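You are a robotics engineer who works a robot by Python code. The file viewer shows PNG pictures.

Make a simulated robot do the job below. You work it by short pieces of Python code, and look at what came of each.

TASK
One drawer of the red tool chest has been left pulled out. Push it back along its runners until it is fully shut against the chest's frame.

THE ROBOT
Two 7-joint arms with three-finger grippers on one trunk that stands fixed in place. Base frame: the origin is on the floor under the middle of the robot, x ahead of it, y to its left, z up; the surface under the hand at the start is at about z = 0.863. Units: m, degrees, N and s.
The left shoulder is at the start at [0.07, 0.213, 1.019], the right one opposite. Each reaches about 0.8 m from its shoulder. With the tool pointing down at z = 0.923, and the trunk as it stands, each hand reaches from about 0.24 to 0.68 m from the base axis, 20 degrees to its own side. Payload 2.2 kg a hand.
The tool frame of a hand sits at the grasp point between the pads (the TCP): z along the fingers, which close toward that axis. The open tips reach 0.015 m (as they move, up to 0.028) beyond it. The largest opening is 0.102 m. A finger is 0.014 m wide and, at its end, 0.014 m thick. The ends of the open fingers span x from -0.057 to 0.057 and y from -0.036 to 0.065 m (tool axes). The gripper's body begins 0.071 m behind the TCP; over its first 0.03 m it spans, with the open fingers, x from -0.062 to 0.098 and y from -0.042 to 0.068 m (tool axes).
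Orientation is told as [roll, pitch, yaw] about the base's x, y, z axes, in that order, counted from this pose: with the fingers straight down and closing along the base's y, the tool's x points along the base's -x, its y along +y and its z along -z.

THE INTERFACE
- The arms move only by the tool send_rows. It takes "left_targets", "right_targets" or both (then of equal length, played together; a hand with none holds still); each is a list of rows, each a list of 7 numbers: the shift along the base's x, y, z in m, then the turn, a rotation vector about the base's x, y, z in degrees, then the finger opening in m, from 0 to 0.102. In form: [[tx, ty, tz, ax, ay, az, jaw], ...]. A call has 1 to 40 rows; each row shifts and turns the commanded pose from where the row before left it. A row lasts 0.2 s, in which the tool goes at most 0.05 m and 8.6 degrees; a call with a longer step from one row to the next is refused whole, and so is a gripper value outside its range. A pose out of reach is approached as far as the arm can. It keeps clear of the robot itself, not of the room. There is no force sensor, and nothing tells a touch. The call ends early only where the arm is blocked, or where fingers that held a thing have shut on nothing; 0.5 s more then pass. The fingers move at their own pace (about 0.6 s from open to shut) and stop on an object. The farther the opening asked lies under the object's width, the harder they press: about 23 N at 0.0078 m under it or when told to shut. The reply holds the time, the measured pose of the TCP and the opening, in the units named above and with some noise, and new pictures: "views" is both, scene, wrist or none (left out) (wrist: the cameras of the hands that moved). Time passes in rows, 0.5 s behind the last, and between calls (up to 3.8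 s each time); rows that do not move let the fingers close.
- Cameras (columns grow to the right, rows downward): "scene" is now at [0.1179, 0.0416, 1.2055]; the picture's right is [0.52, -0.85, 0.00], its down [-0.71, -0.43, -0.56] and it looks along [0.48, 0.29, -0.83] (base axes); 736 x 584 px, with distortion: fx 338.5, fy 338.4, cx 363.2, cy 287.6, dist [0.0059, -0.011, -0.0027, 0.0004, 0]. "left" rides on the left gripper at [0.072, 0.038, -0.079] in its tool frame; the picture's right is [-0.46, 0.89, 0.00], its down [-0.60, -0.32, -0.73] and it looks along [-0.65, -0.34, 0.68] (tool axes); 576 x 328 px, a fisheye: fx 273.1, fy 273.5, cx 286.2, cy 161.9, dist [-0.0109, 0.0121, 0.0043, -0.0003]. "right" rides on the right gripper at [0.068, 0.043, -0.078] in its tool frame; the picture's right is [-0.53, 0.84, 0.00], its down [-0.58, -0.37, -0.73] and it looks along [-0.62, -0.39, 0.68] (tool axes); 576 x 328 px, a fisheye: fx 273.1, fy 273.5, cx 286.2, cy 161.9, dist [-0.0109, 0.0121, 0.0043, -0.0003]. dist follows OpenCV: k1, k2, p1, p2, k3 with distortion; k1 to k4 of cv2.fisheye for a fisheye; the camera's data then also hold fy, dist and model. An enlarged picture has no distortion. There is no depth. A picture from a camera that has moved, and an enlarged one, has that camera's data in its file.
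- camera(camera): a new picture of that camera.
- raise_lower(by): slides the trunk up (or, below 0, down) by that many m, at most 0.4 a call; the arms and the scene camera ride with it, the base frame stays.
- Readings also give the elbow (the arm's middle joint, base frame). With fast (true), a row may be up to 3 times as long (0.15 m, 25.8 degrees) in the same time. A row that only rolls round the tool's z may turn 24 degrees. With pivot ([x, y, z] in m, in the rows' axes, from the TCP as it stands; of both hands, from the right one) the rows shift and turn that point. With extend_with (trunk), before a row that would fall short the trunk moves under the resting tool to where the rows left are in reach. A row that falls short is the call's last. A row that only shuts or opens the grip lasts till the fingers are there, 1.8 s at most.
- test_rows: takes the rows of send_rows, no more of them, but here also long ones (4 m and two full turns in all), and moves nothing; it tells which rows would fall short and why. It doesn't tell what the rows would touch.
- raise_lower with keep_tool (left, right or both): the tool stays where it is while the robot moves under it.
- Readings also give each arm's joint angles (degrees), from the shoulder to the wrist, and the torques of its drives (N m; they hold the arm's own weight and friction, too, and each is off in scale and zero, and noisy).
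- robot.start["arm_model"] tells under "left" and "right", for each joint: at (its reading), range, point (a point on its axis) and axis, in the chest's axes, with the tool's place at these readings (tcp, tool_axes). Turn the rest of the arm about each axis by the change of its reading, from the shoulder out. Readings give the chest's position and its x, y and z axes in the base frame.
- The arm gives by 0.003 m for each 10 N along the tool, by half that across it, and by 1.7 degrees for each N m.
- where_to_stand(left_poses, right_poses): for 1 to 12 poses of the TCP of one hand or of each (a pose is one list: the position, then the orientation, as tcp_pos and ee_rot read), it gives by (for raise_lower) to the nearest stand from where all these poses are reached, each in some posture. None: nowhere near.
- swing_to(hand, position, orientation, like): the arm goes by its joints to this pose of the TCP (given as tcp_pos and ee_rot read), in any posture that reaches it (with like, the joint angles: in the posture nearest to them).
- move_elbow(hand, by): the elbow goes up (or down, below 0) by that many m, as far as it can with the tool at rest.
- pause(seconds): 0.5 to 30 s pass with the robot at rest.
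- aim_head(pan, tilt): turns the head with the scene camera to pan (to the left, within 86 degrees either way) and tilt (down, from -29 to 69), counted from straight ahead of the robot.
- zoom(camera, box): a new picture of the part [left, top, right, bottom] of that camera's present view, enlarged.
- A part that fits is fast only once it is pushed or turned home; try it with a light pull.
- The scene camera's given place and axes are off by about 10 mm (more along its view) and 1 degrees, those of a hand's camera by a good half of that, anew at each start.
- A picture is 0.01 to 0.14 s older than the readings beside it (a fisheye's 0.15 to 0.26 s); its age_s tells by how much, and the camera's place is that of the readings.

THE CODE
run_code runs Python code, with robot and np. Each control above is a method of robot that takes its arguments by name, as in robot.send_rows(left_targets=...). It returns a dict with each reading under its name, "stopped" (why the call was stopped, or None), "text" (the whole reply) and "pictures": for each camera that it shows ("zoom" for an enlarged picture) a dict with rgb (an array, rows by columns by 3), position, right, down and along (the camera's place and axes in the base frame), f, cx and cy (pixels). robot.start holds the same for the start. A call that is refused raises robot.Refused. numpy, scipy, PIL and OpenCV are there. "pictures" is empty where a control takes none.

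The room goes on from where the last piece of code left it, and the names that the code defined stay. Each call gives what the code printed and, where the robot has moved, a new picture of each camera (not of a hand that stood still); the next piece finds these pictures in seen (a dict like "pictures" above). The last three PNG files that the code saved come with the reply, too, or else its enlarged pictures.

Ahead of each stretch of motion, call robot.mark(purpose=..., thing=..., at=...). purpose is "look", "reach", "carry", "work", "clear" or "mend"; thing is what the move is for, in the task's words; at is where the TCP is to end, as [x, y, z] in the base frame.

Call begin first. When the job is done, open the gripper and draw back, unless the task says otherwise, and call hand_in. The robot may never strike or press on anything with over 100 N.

Request:
begin()

```text
The code runs in /workdir/runs/start0.
t: 0.0
left_tcp_pos: [0.3373, 0.4338, 1.1032]
left_ee_rot: [0.1, -0.1, 0.2]
left_width: 0.0999
left_joint angles: [5.0, 126.0, 17.5, 88.2, 127.7, -110.0, 9.4]
left_joint torques: [6.06, 10.34, 4.76, -3.39, -0.16, -0.07, -0.21]
left_elbow: [0.0817, 0.449, 1.2033]
right_tcp_pos: [0.4073, 0.0702, 1.1691]
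right_ee_rot: [-0.1, 0.0, 0.0]
right_width: 0.0998
right_joint angles: [143.5, -14.3, -109.7, 34.2, -33.0, 115.2, -127.5]
right_joint torques: [10.89, 6.15, 1.29, -4.29, 0.07, 0.03, 0.0]
right_elbow: [0.2479, -0.1099, 1.2428]
trunk travel left (down, up): [-0.556, 0.384]
chest position: [0.0002, 0.0015, 1.0175]
chest axes: [[1.0, 0.0, 0.0], [0.0, 1.0, 0.0], [0.0, 0.0, 1.0]]
head pan, tilt: [31.5, 55.9]
at 0 s; pictures: scene, right, left
```

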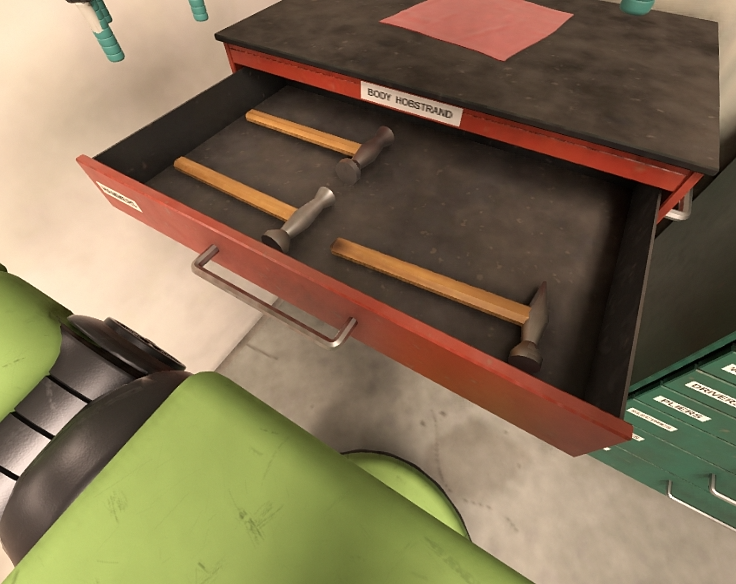

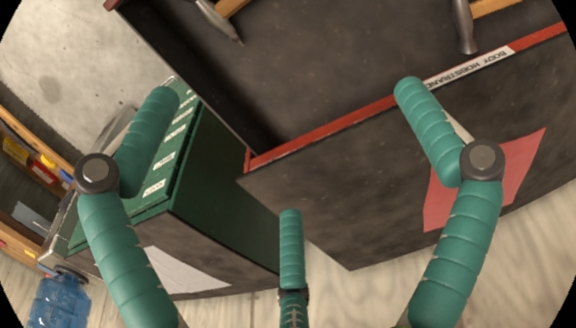

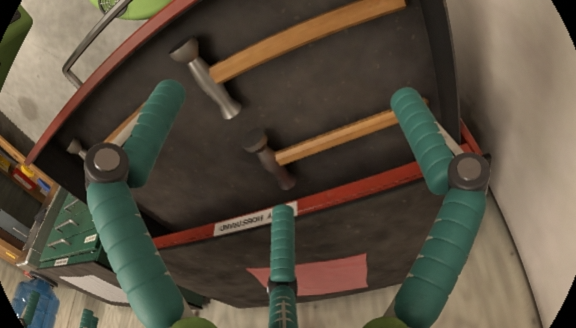

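```python
import cv2, json
from PIL import Image
S=robot.start
print(S.keys())
for k,p in S['pictures'].items():
    print(k,{a:b for a,b in p.items() if a!='rgb'})
    Image.fromarray(p['rgb']).resize((p['rgb'].shape[1]*2,p['rgb'].shape[0]*2),Image.LANCZOS).save(f's_{k}.png')
print(S['arm_model'])
```

```text
dict_keys(['stopped', 'text', 't', 'left_tcp_pos', 'left_ee_rot', 'left_width', 'left_joint angles', 'left_joint torques', 'left_elbow', 'right_tcp_pos', 'right_ee_rot', 'right_width', 'right_joint angles', 'right_joint torques', 'right_elbow', 'trunk travel left (down, up)', 'chest position', 'chest axes', 'head pan, tilt', 'pictures', 'arm_model'])
scene {'position': array([0.1179, 0.0416, 1.2055]), 'right': array([ 0.5227, -0.8525,  0.    ]), 'down': array([-0.7059, -0.4328, -0.5608]), 'along': array([ 0.4781,  0.2931, -0.828 ]), 'f': 338.5, 'cx': 363.2, 'cy': 287.6, 'fy': 338.4, 'dist': array([ 0.0059, -0.011 , -0.0027,  0.0004,  0.    ]), 'model': 'radial', 'age_s': 0.051}
right {'position': array([0.3376, 0.1134, 1.248 ]), 'right': array([0.536 , 0.8442, 0.002 ]), 'down': array([ 0.5755, -0.3671,  0.7308]), 'along': array([ 0.6177, -0.3906, -0.6826]), 'f': 273.1, 'cx': 286.2, 'cy': 161.9, 'fy': 273.5, 'dist': array([-0.0109,  0.0121,  0.0043, -0.0003]), 'model': 'fisheye', 'age_s': 0.172}
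left {'position': array([0.265 , 0.4703, 1.1799]), 'right': array([4.627e-01, 8.865e-01, 3.000e-04]), 'down': array([ 0.603, -0.315,  0.733]), 'along': array([ 0.6499, -0.339 , -0.6802]), 'f': 273.1, 'cx': 286.2, 'cy': 161.9, 'fy': 273.5, 'dist': array([-0.0109,  0.0121,  0.0043, -0.0003]), 'model': 'fisheye', 'age_s': 0.238}
{'left': {'at': [5.0, 125.97, 17.48, 88.25, 127.68, -110.01, 9.39], 'range': [[-66.0, 170.0], [-23.0, 147.0], [-147.0, 147.0], [2.0, 144.0], [-164.0, 164.0], [-115.0, 115.0], [-172.0, 172.0]], 'point': [[0.07, 0.1462, 0.0], [0.07, 0.2133, 0.0], [0.0654, 0.2865, 0.0529], [0.0813, 0.4523, 0.1858], [0.1616, 0.4622, 0.2329], [0.3371, 0.4335, 0.2978], [0.3371, 0.4335, 0.2428]], 'axis': [[0.0, -1.0, 0.0], [0.9962, 0.0, 0.0872], [0.0512, -0.8093, -0.5851], [0.3665, 0.5603, -0.7428], [-0.927, 0.1516, -0.343], [-0.1611, -0.9869, -0.0011], [-0.0011, -0.0009, 1.0]], 'slides': [False, False, False, False, False, False, False], 'tcp': [0.3373, 0.4337, 0.0843], 'tool_axes': [[-1.0, -0.002, -0.0011], [-0.0021, 1.0, 0.0009], [0.0011, 0.0009, -1.0]]}, 'right': {'at': [143.51, -14.3, -109.7, 34.25, -33.01, 115.16, -127.48], 'range': [[-66.0, 170.0], [-23.0, 147.0], [-147.0, 147.0], [2.0, 144.0], [-164.0, 164.0], [-115.0, 115.0], [-172.0, 172.0]], 'point': [[0.07, -0.1462, 0.0], [0.07, -0.2133, 0.0], [0.1222, -0.1909, 0.0705], [0.2476, -0.1126, 0.2238], [0.3029, -0.0663, 0.2836], [0.4072, 0.0695, 0.3642], [0.4072, 0.0696, 0.3092]], 'axis': [[0.0, -1.0, 0.0], [0.804, 0.0, -0.5947], [0.5763, 0.2469, 0.7791], [-0.8064, 0.3266, 0.493], [0.551, 0.7176, 0.426], [-0.7932, 0.609, 0.0002], [0.0004, 0.0008, -1.0]], 'slides': [False, False, False, False, False, False, False], 'tcp': [0.4073, 0.0697, 0.1507], 'tool_axes': [[-1.0, 0.0006, -0.0004], [0.0006, 1.0, 0.0008], [0.0004,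 0.0008, -1.0]]}}
at 0 s; pictures: s_scene.png, s_right.png, s_left.png
```

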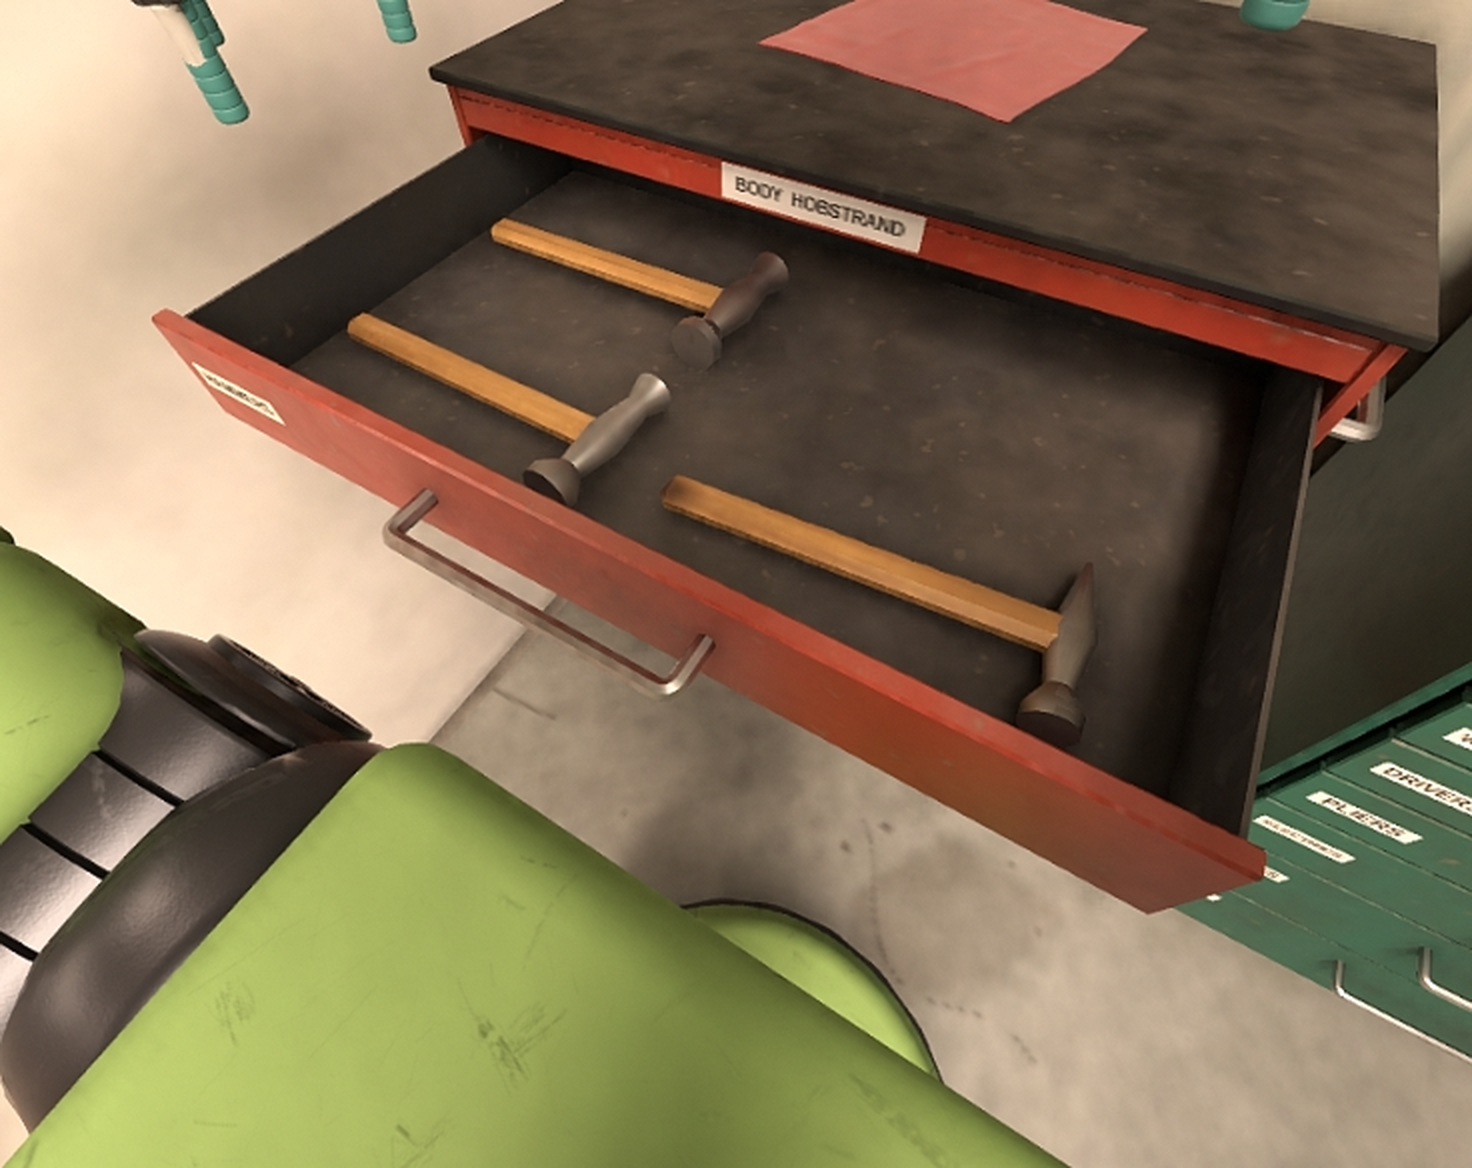

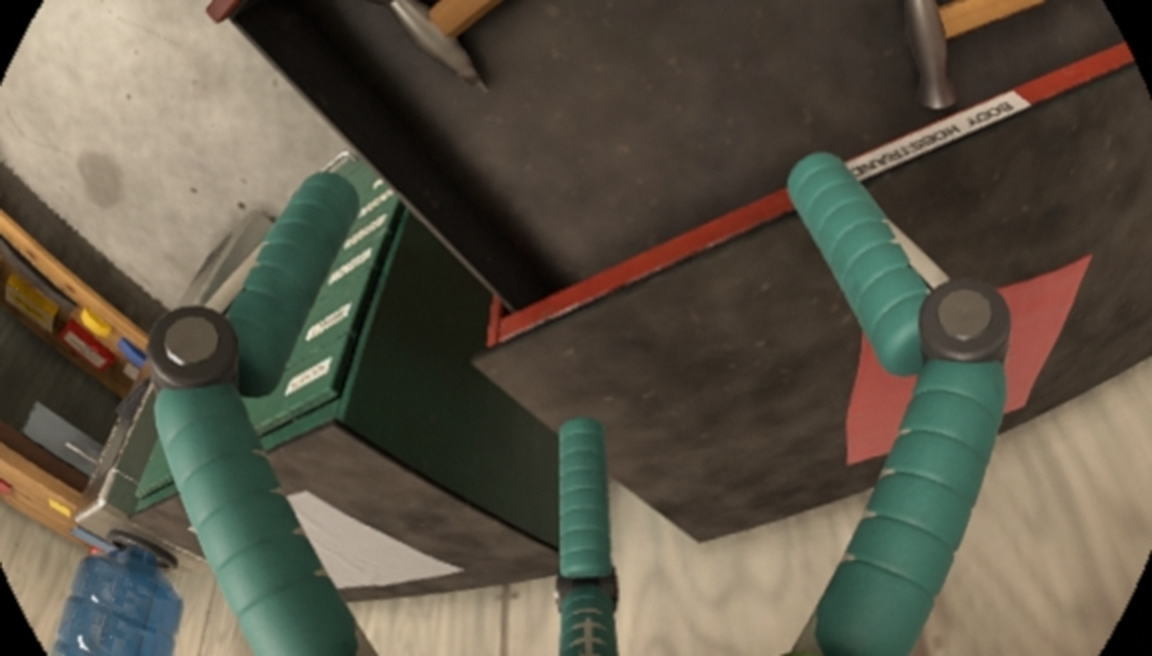

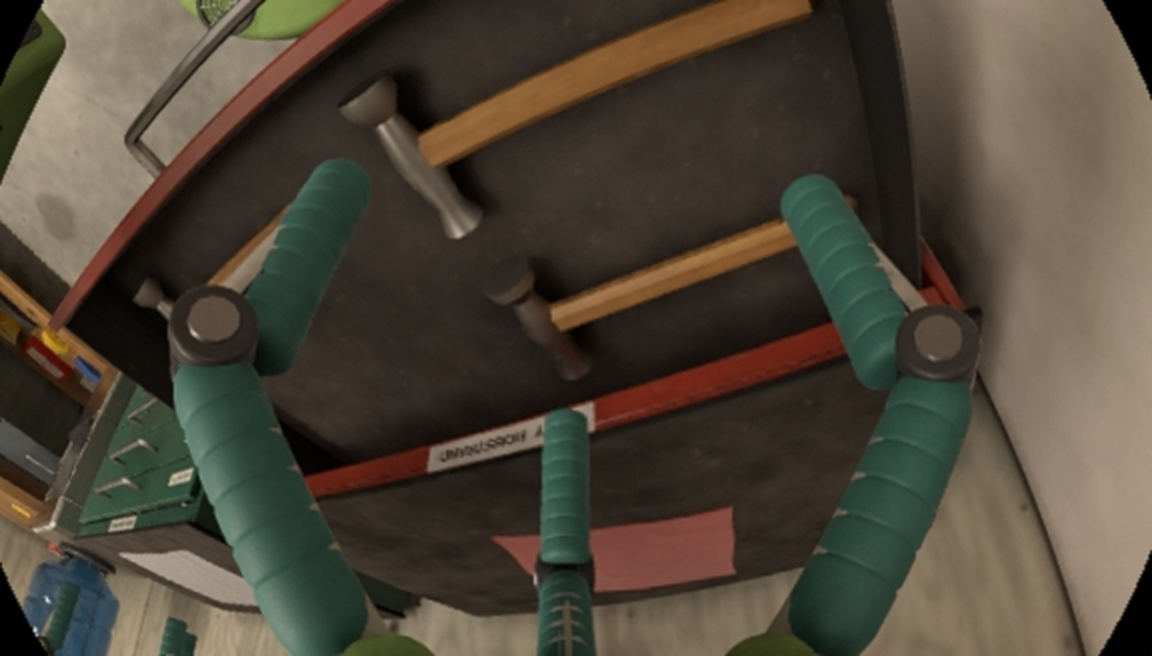

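```python
def ray(p,uv):
    K=np.array([[p['f'],0,p['cx']],[0,p.get('fy',p['f']),p['cy']],[0,0,1.]])
    pt=np.array([[uv]],float)
    m=p.get('model')
    if m=='fisheye': n=cv2.fisheye.undistortPoints(pt,K,np.array(p['dist']))[0,0]
    elif 'dist' in p and p['dist'] is not None: n=cv2.undistortPoints(pt,K,np.array(p['dist']))[0,0]
    else: n=[(uv[0]-p['cx'])/p['f'],(uv[1]-p['cy'])/p.get('fy',p['f'])]
    d=n[0]*np.array(p['right'])+n[1]*np.array(p['down'])+np.array(p['along'])
    return np.array(p['position']),d/np.linalg.norm(d)
def proj(p,X):
    X=np.atleast_2d(X)-p['position']
    c=np.stack([X@p['right'],X@p['down'],X@p['along']],1)
    K=np.array([[p['f'],0,p['cx']],[0,p.get('fy',p['f']),p['cy']],[0,0,1.]])
    if p.get('model')=='fisheye': return cv2.fisheye.projectPoints(c[None],np.zeros(3),np.zeros(3),K,np.array(p['dist']))[0][0]
    return cv2.projectPoints(c,np.zeros(3),np.zeros(3),K,np.array(p['dist']) if p.get('dist') is not None else np.zeros(5))[0][:,0]
def tri(*rs):
    A=np.zeros((3,3));b=np.zeros(3)
    for o,d in rs:
        M=np.eye(3)-np.outer(d,d);A+=M;b+=M@o
    X=np.linalg.solve(A,b)
    return X.round(4),[round(np.linalg.norm(np.cross(X-o,d)),4) for o,d in rs]
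def atz(r,z):
    o,d=r;return (o+d*(z-o[2])/d[2]).round(4)
P=S['pictures']
def r2(c,u,v): return ray(P[c],((u+.5)/2-.5,(v+.5)/2-.5))
print('top front right corner',tri(r2('scene',1438,340),r2('right',473,361)))
print('top back right corner',tri(r2('scene',1436,45),r2('right',700,541)))
print('drawer front right top',tri(r2('scene',1264,868),r2('right',209,14),r2('left',52,326)))
print('label left bottom',tri(r2('scene',723,196),r2('right',1013,91),r2('left',593,402)))
print('label right bottom',tri(r2('scene',919,252),r2('left',430,449)))
print('handle right corner',tri(r2('scene',668,690),r2('left',131,139)))
print('hammer tip',tri(r2('scene',1090,564),r2('right',486,89)))
print('rag',tri(r2('scene',1008,122),r2('left',494,537)))
print('rag2',tri(r2('scene',760,43),r2('left',732,507),r2('right',1091,256)))
a=robot.zoom(camera='scene',box=[160,220,400,380])
b=robot.zoom(camera='scene',box=[600,130,736,250])
c=robot.zoom(camera='scene',box=[190,10,330,120])
```

```text
top front right corner (array([ 0.5681, -0.1216,  0.984 ]), [np.float64(0.0026), np.float64(0.0026)])
top back right corner (array([ 1.0232, -0.115 ,  0.9913]), [np.float64(0.0034), np.float64(0.0034)])
drawer front right top (array([ 0.2634, -0.1017,  0.9375]), [np.float64(0.0009), np.float64(0.0044), np.float64(0.0039)])
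label left bottom (array([0.5764, 0.3262, 0.9397]), [np.float64(0.0053), np.float64(0.0042), np.float64(0.0024)])
label right bottom (array([0.5757, 0.1638, 0.9412]), [np.float64(0.0025), np.float64(0.0025)])
handle right corner (array([0.2244, 0.1409, 0.8935]), [np.float64(0.0006), np.float64(0.0006)])
hammer tip (array([ 0.4335, -0.0222,  0.8696]), [np.float64(0.0004), np.float64(0.0004)])
rag (array([0.6958, 0.155 , 0.9819]), [np.float64(0.0017), np.float64(0.0017)])
rag2 (array([0.7426, 0.3891, 0.9813]), [np.float64(0.0057), np.float64(0.0019), np.float64(0.0045)])
at 0 s; pictures: 002_zoom.png, 003_zoom.png, 004_zoom.png
```

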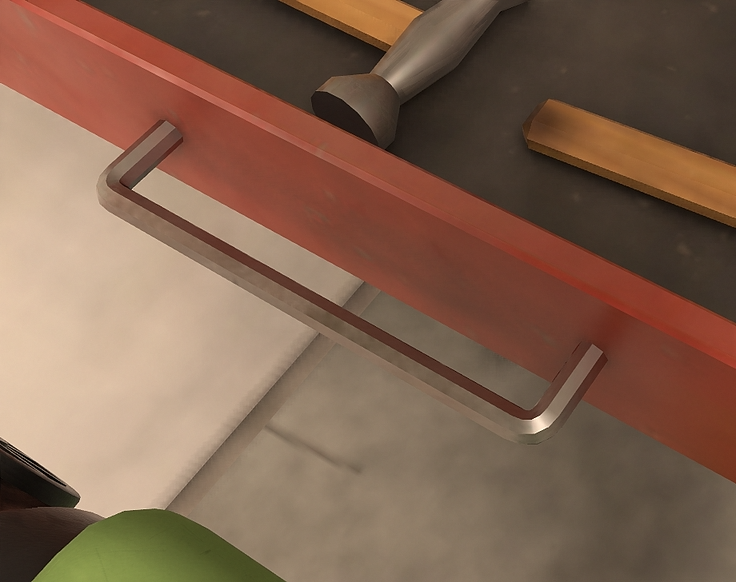

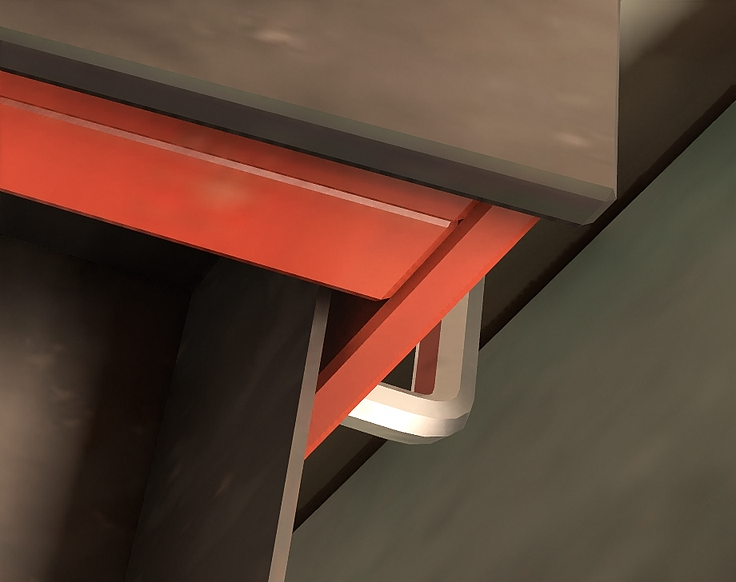

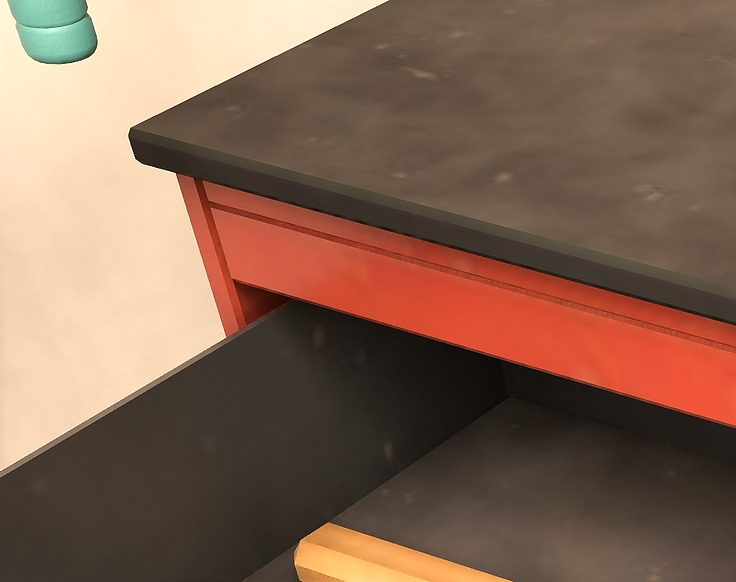

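```python
def rz(z,u,v): return ray(z['pictures']['zoom'],(u,v))
print({k:v for k,v in a['pictures']['zoom'].items() if k!='rgb'})
for n,uv in dict(hl=(110,190),hr=(533,428),hlb=(171,131),hrb=(594,353)).items(): print(n,atz(rz(a,*uv),0.8935))
for n,uv in dict(fl=(153,319),fl_in=(166,309),fr=(1262,876),fr_in=(1265,851),sideL0=(187,315),sideL1=(484,136),sideR0=(1246,835),sideR1=(1319,380)).items(): print(n,atz(r2('scene',*uv),0.9375))
for n,uv in dict(tl=(430,67),tr=(1438,340),tbr=(1436,45),tl2=(563,0)).items(): print(n,atz(r2('scene',*uv),0.984))
print('rail bottom',atz(rz(b,386,299),0.94),atz(rz(c,234,280),0.94))
def atx(r,x):
    o,d=r;return (o+d*(x-o[0])/d[0]).round(4)
print('front bottom R',atx(r2('scene',1148,912),0.26),'L',atx(r2('scene',226,411),0.26))
robot.zoom(camera='left',box=[0,0,220,180]);robot.zoom(camera='right',box=[80,0,300,200]);robot.zoom(camera='scene',box=[540,370,680,480])
```

```text
{'position': array([0.1179, 0.0416, 1.2055]), 'right': array([ 0.5227, -0.8525,  0.    ]), 'down': array([-0.7059, -0.4328, -0.5608]), 'along': array([ 0.4781,  0.2931, -0.828 ]), 'f': 1036.4, 'cx': 623.3, 'cy': 252.1, 'age_s': 0.051}
hl [0.2206 0.3327 0.8935]
hr [0.2236 0.1409 0.8935]
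hlb [0.2539 0.3345 0.8935]
hrb [0.2574 0.1388 0.8935]
fl [0.2486 0.5551 0.9375]
fl_in [0.2595 0.5575 0.9375]
fr [ 0.2611 -0.1018  0.9375]
fr_in [ 0.2712 -0.1014  0.9375]
sideL0 [0.2628 0.5398 0.9375]
sideL1 [0.5479 0.5469 0.9375]
sideR0 [ 0.2737 -0.0943  0.9375]
sideR1 [ 0.5751 -0.0904  0.9375]
tl [0.5394 0.5787 0.984 ]
tr [ 0.5642 -0.1185  0.984 ]
tbr [ 1.0423 -0.1162  0.984 ]
tl2 [0.7131 0.5844 0.984 ]
rail bottom [ 0.5769 -0.1036  0.94  ] [0.5515 0.5666 0.94  ]
front bottom R [ 0.26   -0.1017  0.8563] L [0.26   0.5996 0.8298]
at 0 s; pictures: 005_zoom.png, 006_zoom.png, 007_zoom.png
```

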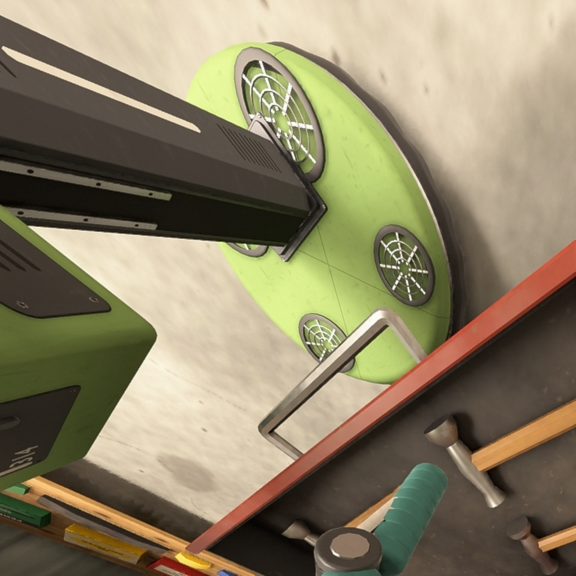

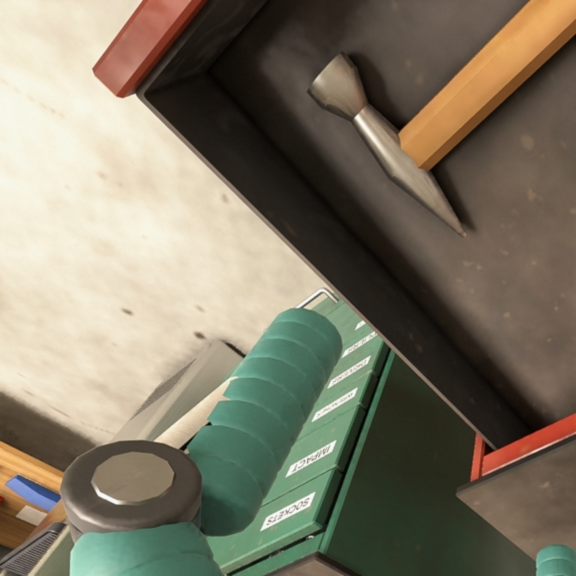

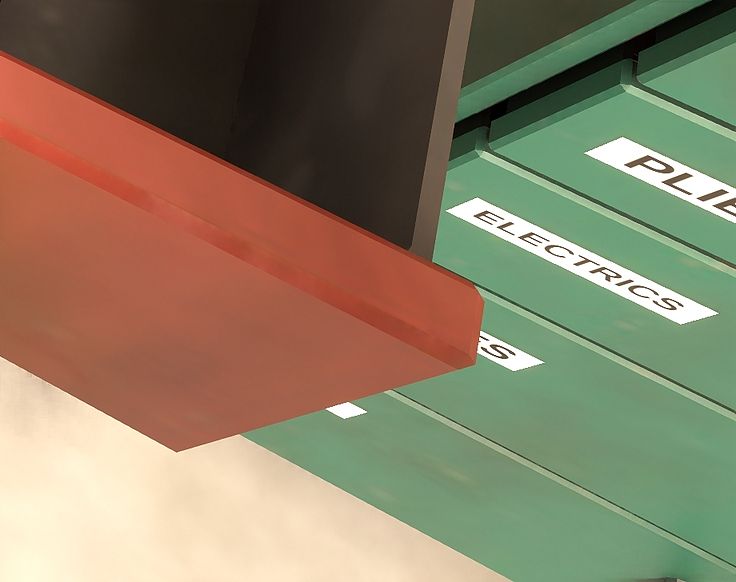

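```python
from scipy.spatial.transform import Rotation as Rot, Slerp
print('right cam side',atz(r2('right',232,19),0.9375),atz(r2('right',510,309),0.9375))
print('right cam rail',atz(r2('right',503,316),0.94),atz(r2('right',1125,43),0.94))
print('left cam rail',atz(r2('left',308,477),0.94),atz(r2('left',832,323),0.94))
print('left cam front',atz(r2('left',50,325),0.9375),atz(r2('left',165,172),0.9375),atz(r2('left',347,0),0.9375))
print('left cam side',atz(r2('left',888,0),0.9375),atz(r2('left',920,280),0.9375))
print('wall',atz(r2('scene',430,742),0),atz(r2('scene',556,600),0))
def Rof(rpy): return Rot.from_euler('xyz',rpy,degrees=True)
R0=np.diag([-1.,1,-1])
def rows_from(poses,p0,r0):
    rows=[];p=np.array(p0,float);r=r0
    for q,rr,j in poses:
        rows.append([*(np.array(q)-p),*(rr*r.inv()).as_rotvec(degrees=True),j]);p=np.array(q,float);r=rr
    return [[float(x) for x in r] for r in rows]
p0=S['left_tcp_pos'];r0=Rof(S['left_ee_rot'])
for y in (0.39,0.42):
  for rpy in ([0,-25,0],[0,-40,0],[-15,-35,0],[0,-45,-25],[-20,-45,0]):
    poses=[([0.21,y+.01,1.0],Rof(np.array(rpy)*.7),0),([0.21,y,0.905],Rof(rpy),0),([0.35,y,0.905],Rof(rpy),0),([0.555,y,0.905],Rof(rpy),0)]
    t=robot.test_rows(left_targets=rows_from(poses,p0,r0))
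    print(y,rpy,t['text'])
```

```text
right cam side [ 0.2738 -0.0938  0.9375] [ 0.5758 -0.0976  0.9375]
right cam rail [ 0.5772 -0.1057  0.94  ] [0.5783 0.4536 0.94  ]
left cam rail [ 0.5774 -0.0195  0.94  ] [0.5768 0.5118 0.94  ]
left cam front [ 0.2643 -0.0974  0.9375] [0.2623 0.1933 0.9375] [0.2607 0.3585 0.9375]
left cam side [0.3678 0.5825 0.9375] [0.5678 0.583  0.9375]
wall [0.2109 0.741  0.    ] [0.5736 0.7418 0.    ]
0.39 [0, -25, 0] left hand would fall short: row 2, 3 (row 2: joint 4 at its end (1 is at the shoulder); short by 0.048 m and 4.0 degrees; another posture of the arm reaches the last pose; with extend_with the robot looks for a place from which the rows are in reach)
0.39 [0, -40, 0] left hand would fall short: row 2, 3, 4 (row 2: joint 4 at its end (1 is at the shoulder); short by 0.073 m and 9.0 degrees; another posture of the arm reaches the last pose; with extend_with the robot looks for a place from which the rows are in reach)
0.39 [-15, -35, 0] every row is in reach
0.39 [0, -45, -25] left hand would fall short: row 2 (row 2: joint 2, 4 at its end (1 is at the shoulder); short by 0.006 m and 1.0 degrees; another posture of the arm reaches the last pose; with extend_with the robot looks for a place from which the rows are in reach)
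0.39 [-20, -45, 0] left hand would fall short: row 2 (row 2: joint 2 at its end (1 is at the shoulder); short by 0.009 m and 1.0 degrees; another posture of the arm reaches the last pose; with extend_with the robot looks for a place from which the rows are in reach)
0.42 [0, -25, 0] left hand would fall short: row 2 (row 2: joint 4 at its end (1 is at the shoulder); short by 0.011 m and 1.0 degrees; another posture of the arm reaches the last pose; with extend_with the robot looks for a place from which the rows are in reach)
0.42 [0, -40, 0] left hand would fall short: row 2, 3 (row 2: joint 4 at its end (1 is at the shoulder); short by 0.039 m and 5.0 degrees; another posture of the arm reaches the last pose; with extend_with the robot looks for a place from which the rows are in reach)
0.42 [-15, -35, 0] every row is in reach
0.42 [0, -45, -25] every row is in reach
0.42 [-20, -45, 0] left hand would fall short: row 2 (row 2: joint 2 at its end (1 is at the shoulder); short by 0.006 m and 1.0 degrees; another posture of the arm reaches the last pose; with extend_with the robot looks for a place from which the rows are in reach)
at 0 s; pictures: scene
```

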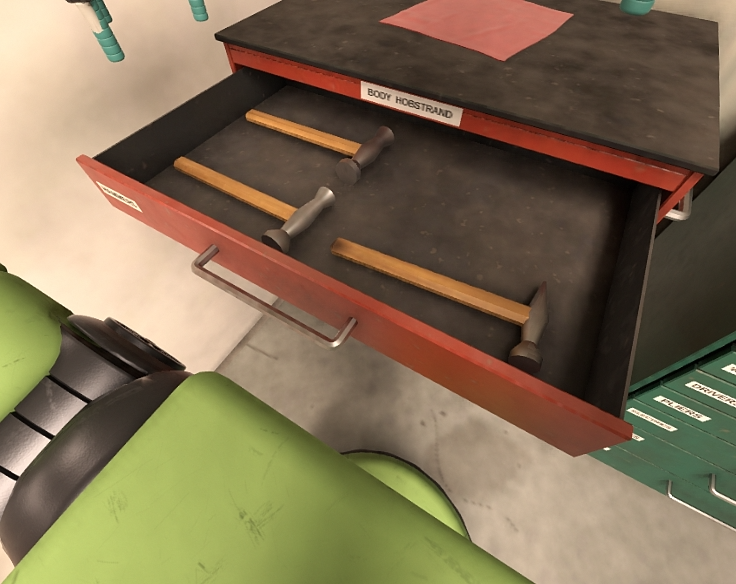

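```python
zl=robot.zoom(camera='left',box=[0,0,220,180])
print('handle left corner',tri(rz(zl,383,316),rz(a,110,190)),'right',tri(rz(zl,264,428),rz(a,533,428)))
Y=0.405;Z=0.91
rA=Rof([-15,-35,0]);rB=Rof([-10,-55,0])
A=np.array([0.21,Y,Z]);C=np.array([0.20,0.42,1.05])
ss=lambda t:t*t*(3-2*t)
N=13
sl=Slerp([0,1],Rot.concatenate([r0,rA]))
app=[]
for i in range(1,N+1):
    s=ss(i/N)
    app.append(((1-s)**2*np.array(p0)+2*s*(1-s)*C+s*s*A,sl(s),0.0))
for q,r,j in app: print(q.round(3),'tip',(q+r.apply([0,0,-0.028])).round(3))
rows=rows_from(app,p0,r0)
print(robot.test_rows(left_targets=rows)['text'])
sl2=Slerp([0,1],Rot.concatenate([rA,rB]))
push=[(np.array([0.21+0.35*s,Y,Z-0.008*s]),sl2(s),0.) for s in np.linspace(0,1,21)[1:]]
print(robot.test_rows(left_targets=rows_from(app+push,p0,r0))['text'])
```

```text
handle left corner (array([0.2222, 0.3357, 0.8901]), [np.float64(0.0005), np.float64(0.0005)]) right (array([0.2236, 0.1411, 0.893 ]), [np.float64(0.0001), np.float64(0.0001)])
[0.333 0.433 1.101] tip [0.333 0.433 1.073]
[0.32  0.432 1.096] tip [0.322 0.432 1.068]
[0.303 0.43  1.087] tip [0.305 0.429 1.059]
[0.283 0.428 1.075] tip [0.287 0.426 1.047]
[0.263 0.425 1.059] tip [0.268 0.422 1.031]
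[0.245 0.421 1.039] tip [0.252 0.418 1.012]
[0.23  0.418 1.017] tip [0.239 0.414 0.991]
[0.219 0.415 0.993] tip [0.23  0.41  0.968]
[0.213 0.412 0.969] tip [0.225 0.406 0.944]
[0.21  0.409 0.946] tip [0.224 0.403 0.923]
[0.209 0.407 0.927] tip [0.224 0.4   0.905]
[0.21  0.406 0.915] tip [0.225 0.398 0.892]
[0.21  0.405 0.91 ] tip [0.226 0.398 0.888]
every row is in reach
every row is in reach
at 0 s; pictures: scene, 019_zoom.png
```

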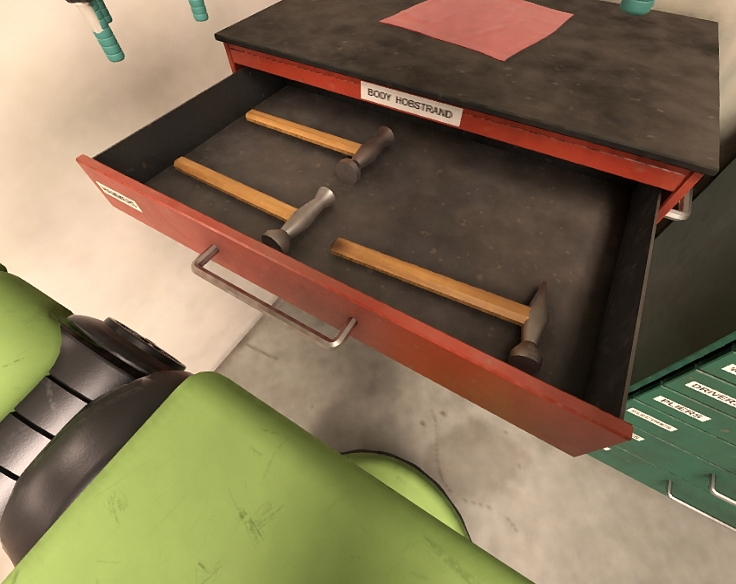

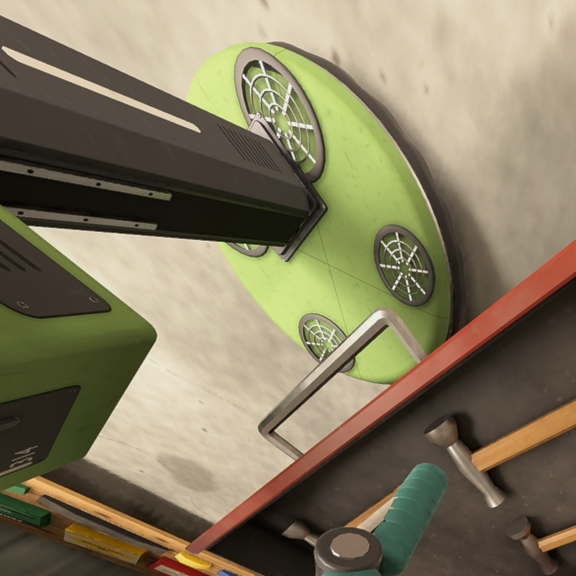

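```python
robot.mark(purpose='reach',thing='the pulled-out drawer of the red tool chest',at=A.tolist())
R1=robot.send_rows(left_targets=rows)
print(R1['text'])
```

```text
t: 3.2
left_tcp_pos: [0.2105, 0.4066, 0.9098]
left_ee_rot: [-15.0, -34.8, 0.0]
left_width: 0.0001
left_joint angles: [102.1, 146.3, -76.3, 139.5, 118.1, -78.3, -9.5]
left_joint torques: [-4.05, -2.21, 4.5, -1.41, 0.2, 0.64, -0.27]
left_elbow: [-0.1643, 0.4059, 0.974]
right_tcp_pos: [0.4075, 0.0702, 1.169]
right_ee_rot: [-0.1, 0.0, 0.0]
right_width: 0.0998
right_joint angles: [143.4, -14.2, -109.3, 34.4, -33.3, 115.2, -127.3]
right_joint torques: [10.7, 6.5, 1.4, -4.18, 0.05, 0.0, 0.05]
right_elbow: [0.2479, -0.1099, 1.2428]
left joints allow a turn about the tool's z of: [170.0, -180.0]
trunk travel left (down, up): [-0.556, 0.384]
chest position: [0.0003, 0.0015, 1.0177]
chest axes: [[1.0, 0.0, -0.0001], [0.0, 1.0, 0.0], [0.0001, 0.0, 1.0]]
head pan, tilt: [31.5, 55.9]
at 3 s; pictures: scene, left
```

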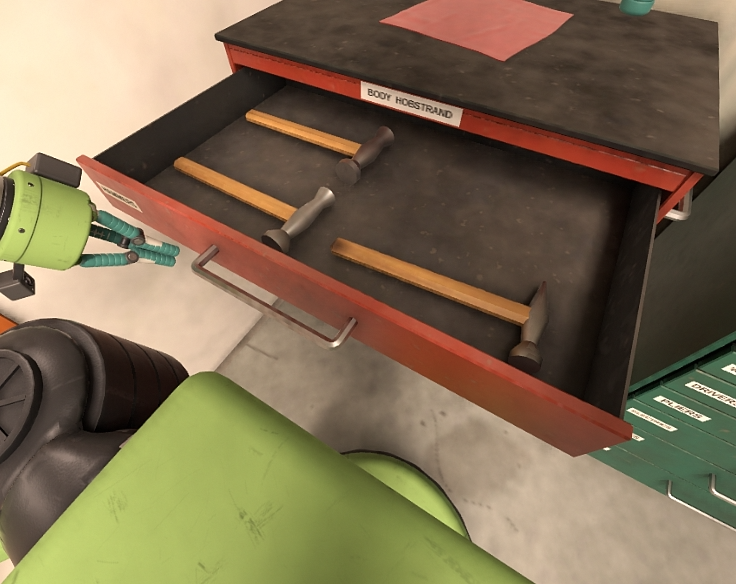

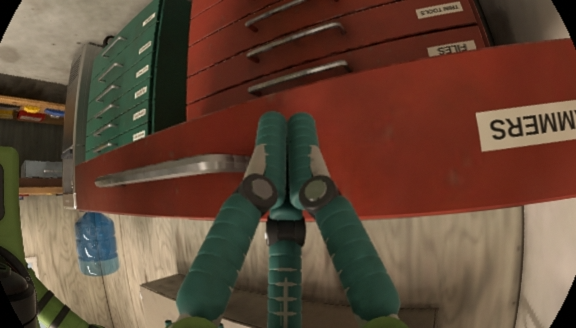

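```python
P1=dict(seen)
z1=robot.zoom(camera='scene',box=[70,150,230,290])
z2=robot.zoom(camera='left',box=[200,0,540,230])
```

```text
at 3 s; pictures: 025_zoom.png, 026_zoom.png
```

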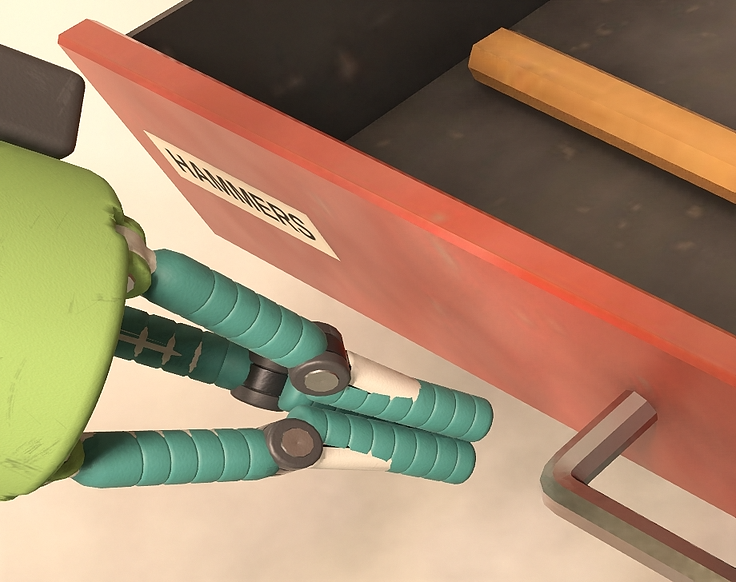

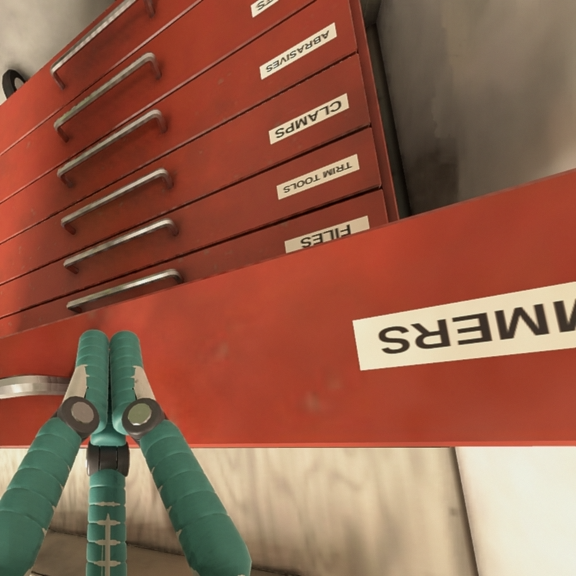

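```python
print('label',tri(rz(z1,340,260),rz(z2,353,320)),tri(rz(z1,308,214),rz(z2,361,370)))
print('finger',tri(rz(z1,474,464),rz(z2,94,333)))
# fingertip spheres in tool axes
tips=np.array([[0.008*np.cos(t),0.008*np.sin(t),0.0215] for t in np.radians([90,-30,210])])
def lead(r):
    w=r.apply(tips@R0.T);k=np.argmax(w[:,0]);return w[k]+[0.007,0,0]
print(lead(rA),lead(rB))
c0=A+lead(rA); print('contact start',c0)
xe=0.562
N=30
v=np.minimum(1,np.minimum(np.maximum(0.3,(np.arange(N)-1)/7),(N-np.arange(N))/6));s=np.cumsum(v)/v.sum()
push=[]
for u in s:
    r=sl2(ss(np.clip((u-0.1)/0.75,0,1)))
    cpt=c0+np.array([(xe-c0[0])*u,0,0])
    push.append((cpt-lead(r),r,0.))
rows=rows_from(push,A,rA)
print(np.round(rows,4));print(push[-1][0])
print(robot.test_rows(left_targets=rows)['text'])
```

```text
label (array([0.2543, 0.4839, 0.8873]), [np.float64(0.0097), np.float64(0.0097)]) (array([0.2534, 0.4835, 0.9069]), [np.float64(0.0096), np.float64(0.0096)])
finger (array([0.2243, 0.3838, 0.8785]), [np.float64(0.0082), np.float64(0.0082)])
[ 0.02399314 -0.00942831 -0.01218976] [ 0.02774908 -0.00767267 -0.00607089]
contact start [0.23399314 0.39557169 0.89781024]
[[ 4.2000e-03  0.0000e+00  0.0000e+00  0.0000e+00  0.0000e+00 -0.0000e+00
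   0.0000e+00]
 [ 4.2000e-03  0.0000e+00  0.0000e+00  0.0000e+00  0.0000e+00  0.0000e+00
   0.0000e+00]
 [ 4.2000e-03  0.0000e+00  0.0000e+00  0.0000e+00  0.0000e+00  0.0000e+00
   0.0000e+00]
 [ 4.2000e-03  0.0000e+00  0.0000e+00  0.0000e+00  0.0000e+00  0.0000e+00
   0.0000e+00]
 [ 6.0000e-03  0.0000e+00  0.0000e+00  0.0000e+00  0.0000e+00  0.0000e+00
   0.0000e+00]
 [ 8.1000e-03  0.0000e+00  0.0000e+00  0.0000e+00  0.0000e+00  0.0000e+00
   0.0000e+00]
 [ 1.0100e-02 -0.0000e+00 -0.0000e+00  1.1800e-02 -6.6300e-02  1.1800e-02
   0.0000e+00]
 [ 1.2000e-02 -0.0000e+00 -1.0000e-04  5.7200e-02 -3.2160e-01  5.7200e-02
   0.0000e+00]
 [ 1.3900e-02 -1.0000e-04 -2.0000e-04  1.2060e-01 -6.7830e-01  1.2060e-01
   0.0000e+00]
 [ 1.3900e-02 -1.0000e-04 -3.0000e-04  1.7100e-01 -9.6170e-01  1.7100e-01
   0.0000e+00]
 [ 1.3800e-02 -1.0000e-04 -3.0000e-04  2.1330e-01 -1.2000e+00  2.1330e-01
   0.0000e+00]
 [ 1.3800e-02 -1.0000e-04 -4.0000e-04  2.4770e-01 -1.3932e+00  2.4770e-01
   0.0000e+00]
 [ 1.3800e-02 -1.0000e-04 -4.0000e-04  2.7400e-01 -1.5412e+00  2.7400e-01
   0.0000e+00]
 [ 1.3800e-02 -1.0000e-04 -5.0000e-04  2.9230e-01 -1.6442e+00  2.9230e-01
   0.0000e+00]
 [ 1.3800e-02 -2.0000e-04 -5.0000e-04  3.0260e-01 -1.7021e+00  3.0260e-01
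   0.0000e+00]
 [ 1.3800e-02 -2.0000e-04 -5.0000e-04  3.0490e-01 -1.7148e+00  3.0490e-01
   0.0000e+00]
 [ 1.3800e-02 -1.0000e-04 -5.0000e-04  2.9910e-01 -1.6824e+00  2.9910e-01
   0.0000e+00]
 [ 1.3800e-02 -1.0000e-04 -5.0000e-04  2.8530e-01 -1.6050e+00  2.8530e-01
   0.0000e+00]
 [ 1.3900e-02 -1.0000e-04 -5.0000e-04  2.6360e-01 -1.4824e+00  2.6360e-01
   0.0000e+00]
 [ 1.3900e-02 -1.0000e-04 -4.0000e-04  2.3370e-01 -1.3147e+00  2.3370e-01
   0.0000e+00]
 [ 1.3900e-02 -1.0000e-04 -4.0000e-04  1.9590e-01 -1.1019e+00  1.9590e-01
   0.0000e+00]
 [ 1.4000e-02 -1.0000e-04 -3.0000e-04  1.5000e-01 -8.4390e-01  1.5000e-01
   0.0000e+00]
 [ 1.4000e-02 -0.0000e+00 -2.0000e-04  9.6200e-02 -5.4090e-01  9.6200e-02
   0.0000e+00]
 [ 1.4100e-02 -0.0000e+00 -1.0000e-04  3.4300e-02 -1.9280e-01  3.4300e-02
   0.0000e+00]
 [ 1.4100e-02 -0.0000e+00 -0.0000e+00  0.0000e+00 -0.0000e+00  0.0000e+00
   0.0000e+00]
 [ 1.1700e-02  0.0000e+00  0.0000e+00  0.0000e+00  0.0000e+00  0.0000e+00
   0.0000e+00]
 [ 9.4000e-03  0.0000e+00  0.0000e+00  0.0000e+00  0.0000e+00  0.0000e+00
   0.0000e+00]
 [ 7.0000e-03  0.0000e+00  0.0000e+00  0.0000e+00  0.0000e+00  0.0000e+00
   0.0000e+00]
 [ 4.7000e-03  0.0000e+00  0.0000e+00  0.0000e+00  0.0000e+00  0.0000e+00
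   0.0000e+00]
 [ 2.3000e-03  0.0000e+00  0.0000e+00  0.0000e+00  0.0000e+00  0.0000e+00
   0.0000e+00]]
[0.53425092 0.40324435 0.90388113]
every row is in reach
at 3 s; pictures: scene
```

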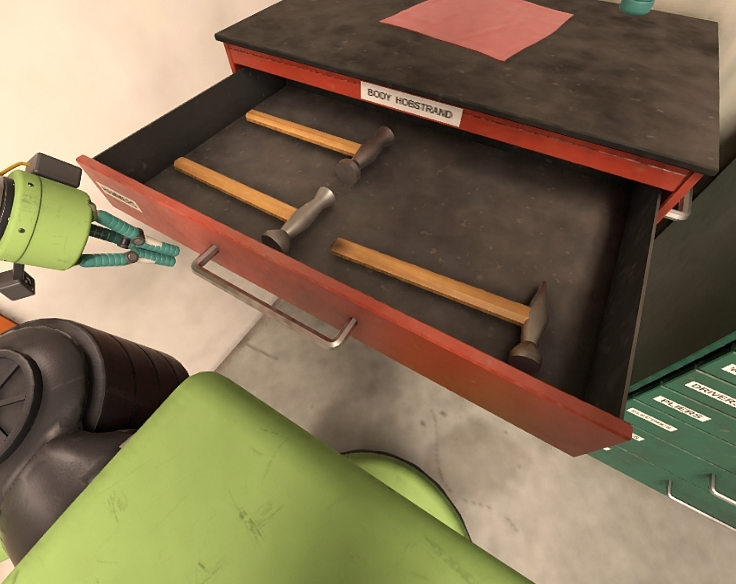

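```python
from scipy.optimize import least_squares
def ob(cam,p,r): 
    M=np.array([p['right'],p['down'],p['along']]).T
    return (cam,np.array(p['position']),M,np.linalg.solve(M,r[1]))
o2=lambda c_,u,v: ob(c_,P[c_],r2(c_,u,v))
oz=lambda c_,z,u,v: ob(c_,z['pictures']['zoom'],rz(z,u,v))
pts={
'topFR':[o2('scene',1438,340),o2('right',473,361)],
'topBR':[o2('scene',1436,45),o2('right',700,541)],
'frontR':[o2('scene',1263,874),o2('right',207,12),o2('left',50,326)],
'labL':[o2('scene',723,196),o2('right',1013,91),o2('left',593,402)],
'labR':[o2('scene',919,252),o2('left',430,449)],
'hR':[oz('left',zl,264,428),oz('scene',a,533,428)],
'hL':[oz('left',zl,383,316),oz('scene',a,110,190)],
'ham':[o2('scene',1090,564),o2('right',486,89)],
'rag':[o2('scene',1008,122),o2('left',494,537)],
'rag2':[o2('scene',760,43),o2('left',732,507),o2('right',1091,256)],
'rag3':[o2('scene',1147,29),o2('right',848,464)],
'l1':[oz('scene',z1,340,260),oz('left',z2,353,320)],
'l2':[oz('scene',z1,308,214),oz('left',z2,361,370)],
'fing':[oz('scene',z1,462,462),oz('left',z2,94,343)],
}
cams=['scene','left','right'];names=list(pts)
def fix(o,x):
    k=cams.index(o[0]);e=x[6*k:6*k+6]
    return o[1]+o[2]@e[:3],o[2]@Rot.from_rotvec(e[3:]).apply(o[3])
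def res(x):
    out=[]
    for k,sg in enumerate([1,.6,.6]): out+=list(x[6*k:6*k+3]/(np.array([.007,.007,.012])*sg))+list(x[6*k+3:6*k+6]/(np.radians(.7)*sg))
    for i,n in enumerate(names):
        X=x[18+3*i:21+3*i]
        for o in pts[n]:
            oo,d=fix(o,x);w=X-oo;out+=list((w/np.linalg.norm(w)-d/np.linalg.norm(d))/0.003)
    return np.array(out)
x0=np.concatenate([np.zeros(18)]+[tri(*[fix(o,np.zeros(18)) for o in pts[n]])[0] for n in names])
sol=least_squares(res,x0);XB=sol.x;cov=np.sqrt(np.diag(np.linalg.inv(sol.jac.T@sol.jac)))
print(sol.cost,XB[:18].reshape(3,6).round(4))
for i,n in enumerate(names): print(n,XB[18+3*i:21+3*i].round(4),cov[18+3*i:21+3*i].round(4))
```

```text
4.350320406500525 [[-0.0038 -0.0078 -0.0083  0.0001 -0.0094  0.0171]
 [-0.0035 -0.001  -0.004  -0.0047 -0.0021  0.0003]
 [ 0.0008 -0.0028  0.0007  0.0021  0.0038 -0.0031]]
topFR [ 0.5647 -0.1166  0.9868] [0.0075 0.0071 0.0065]
topBR [ 1.0379 -0.1168  0.9847] [0.0355 0.0125 0.0126]
frontR [ 0.2591 -0.0961  0.9435] [0.004  0.0057 0.0058]
labL [0.5673 0.3248 0.95  ] [0.005  0.0037 0.0047]
labR [0.5665 0.1665 0.9518] [0.005  0.0039 0.0047]
hR [0.221  0.149  0.9051] [0.004  0.0033 0.0043]
hL [0.2206 0.3406 0.908 ] [0.004  0.0037 0.0035]
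ham [ 0.4303 -0.0161  0.8763] [0.0048 0.0049 0.0072]
rag [0.6862 0.1561 0.9908] [0.0069 0.0043 0.005 ]
rag2 [0.7307 0.386  0.99  ] [0.0077 0.0044 0.0051]
rag3 [0.9284 0.1085 0.9877] [0.0297 0.0051 0.0121]
l1 [0.2554 0.4894 0.8937] [0.0043 0.0046 0.0029]
l2 [0.2559 0.4894 0.9139] [0.0042 0.0045 0.003 ]
fing [0.2178 0.3898 0.8904] [0.0038 0.0042 0.0027]
at 3 s; pictures: none, as the robot has not moved
```

```python
xe=0.553
push=[]
for u in s:
    r=sl2(ss(np.clip((u-0.1)/0.75,0,1)))
    cpt=c0+np.array([(xe-c0[0])*u,0,0])
    push.append((cpt-lead(r),r,0.))
rows=rows_from(push,A,rA)
B=push[-1][0]
robot.mark(purpose='work',thing='the pulled-out drawer of the red tool chest',at=B.tolist())
R2=robot.send_rows(left_targets=rows)
print(B,R2['text'])
z3=robot.zoom(camera='scene',box=[600,130,736,250])
z4=robot.zoom(camera='right',box=[200,100,330,200])
z5=robot.zoom(camera='left',box=[200,0,540,230])
```

```text
[0.52525092 0.40324435 0.90388113] t: 9.6
left_tcp_pos: [0.5236, 0.4046, 0.9049]
left_ee_rot: [-10.1, -55.0, 0.2]
left_width: 0.0001
left_joint angles: [94.4, 93.1, -93.2, 114.7, 77.1, -36.6, 23.0]
left_joint torques: [7.06, -2.35, 7.65, -0.89, -0.38, 1.33, -0.27]
left_elbow: [0.0812, 0.5171, 1.0176]
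right_tcp_pos: [0.4056, 0.0701, 1.1687]
right_ee_rot: [-0.1, -0.1, 0.0]
right_width: 0.0998
right_joint angles: [143.4, -14.1, -109.3, 34.6, -33.3, 115.1, -127.3]
right_joint torques: [10.55, 5.99, 1.21, -4.42, 0.03, 0.01, -0.01]
right_elbow: [0.2493, -0.1119, 1.2422]
left joints allow a turn about the tool's z of: [190.0, -150.0]
trunk travel left (down, up): [-0.556, 0.384]
chest position: [-0.0007, 0.0002, 1.0189]
chest axes: [[1.0, 0.0, 0.0008], [0.0, 1.0, -0.0001], [-0.0008, 0.0001, 1.0]]
head pan, tilt: [31.5, 55.9]
at 10 s; pictures: scene, left, 030_zoom.png, 031_zoom.png, 032_zoom.png
```

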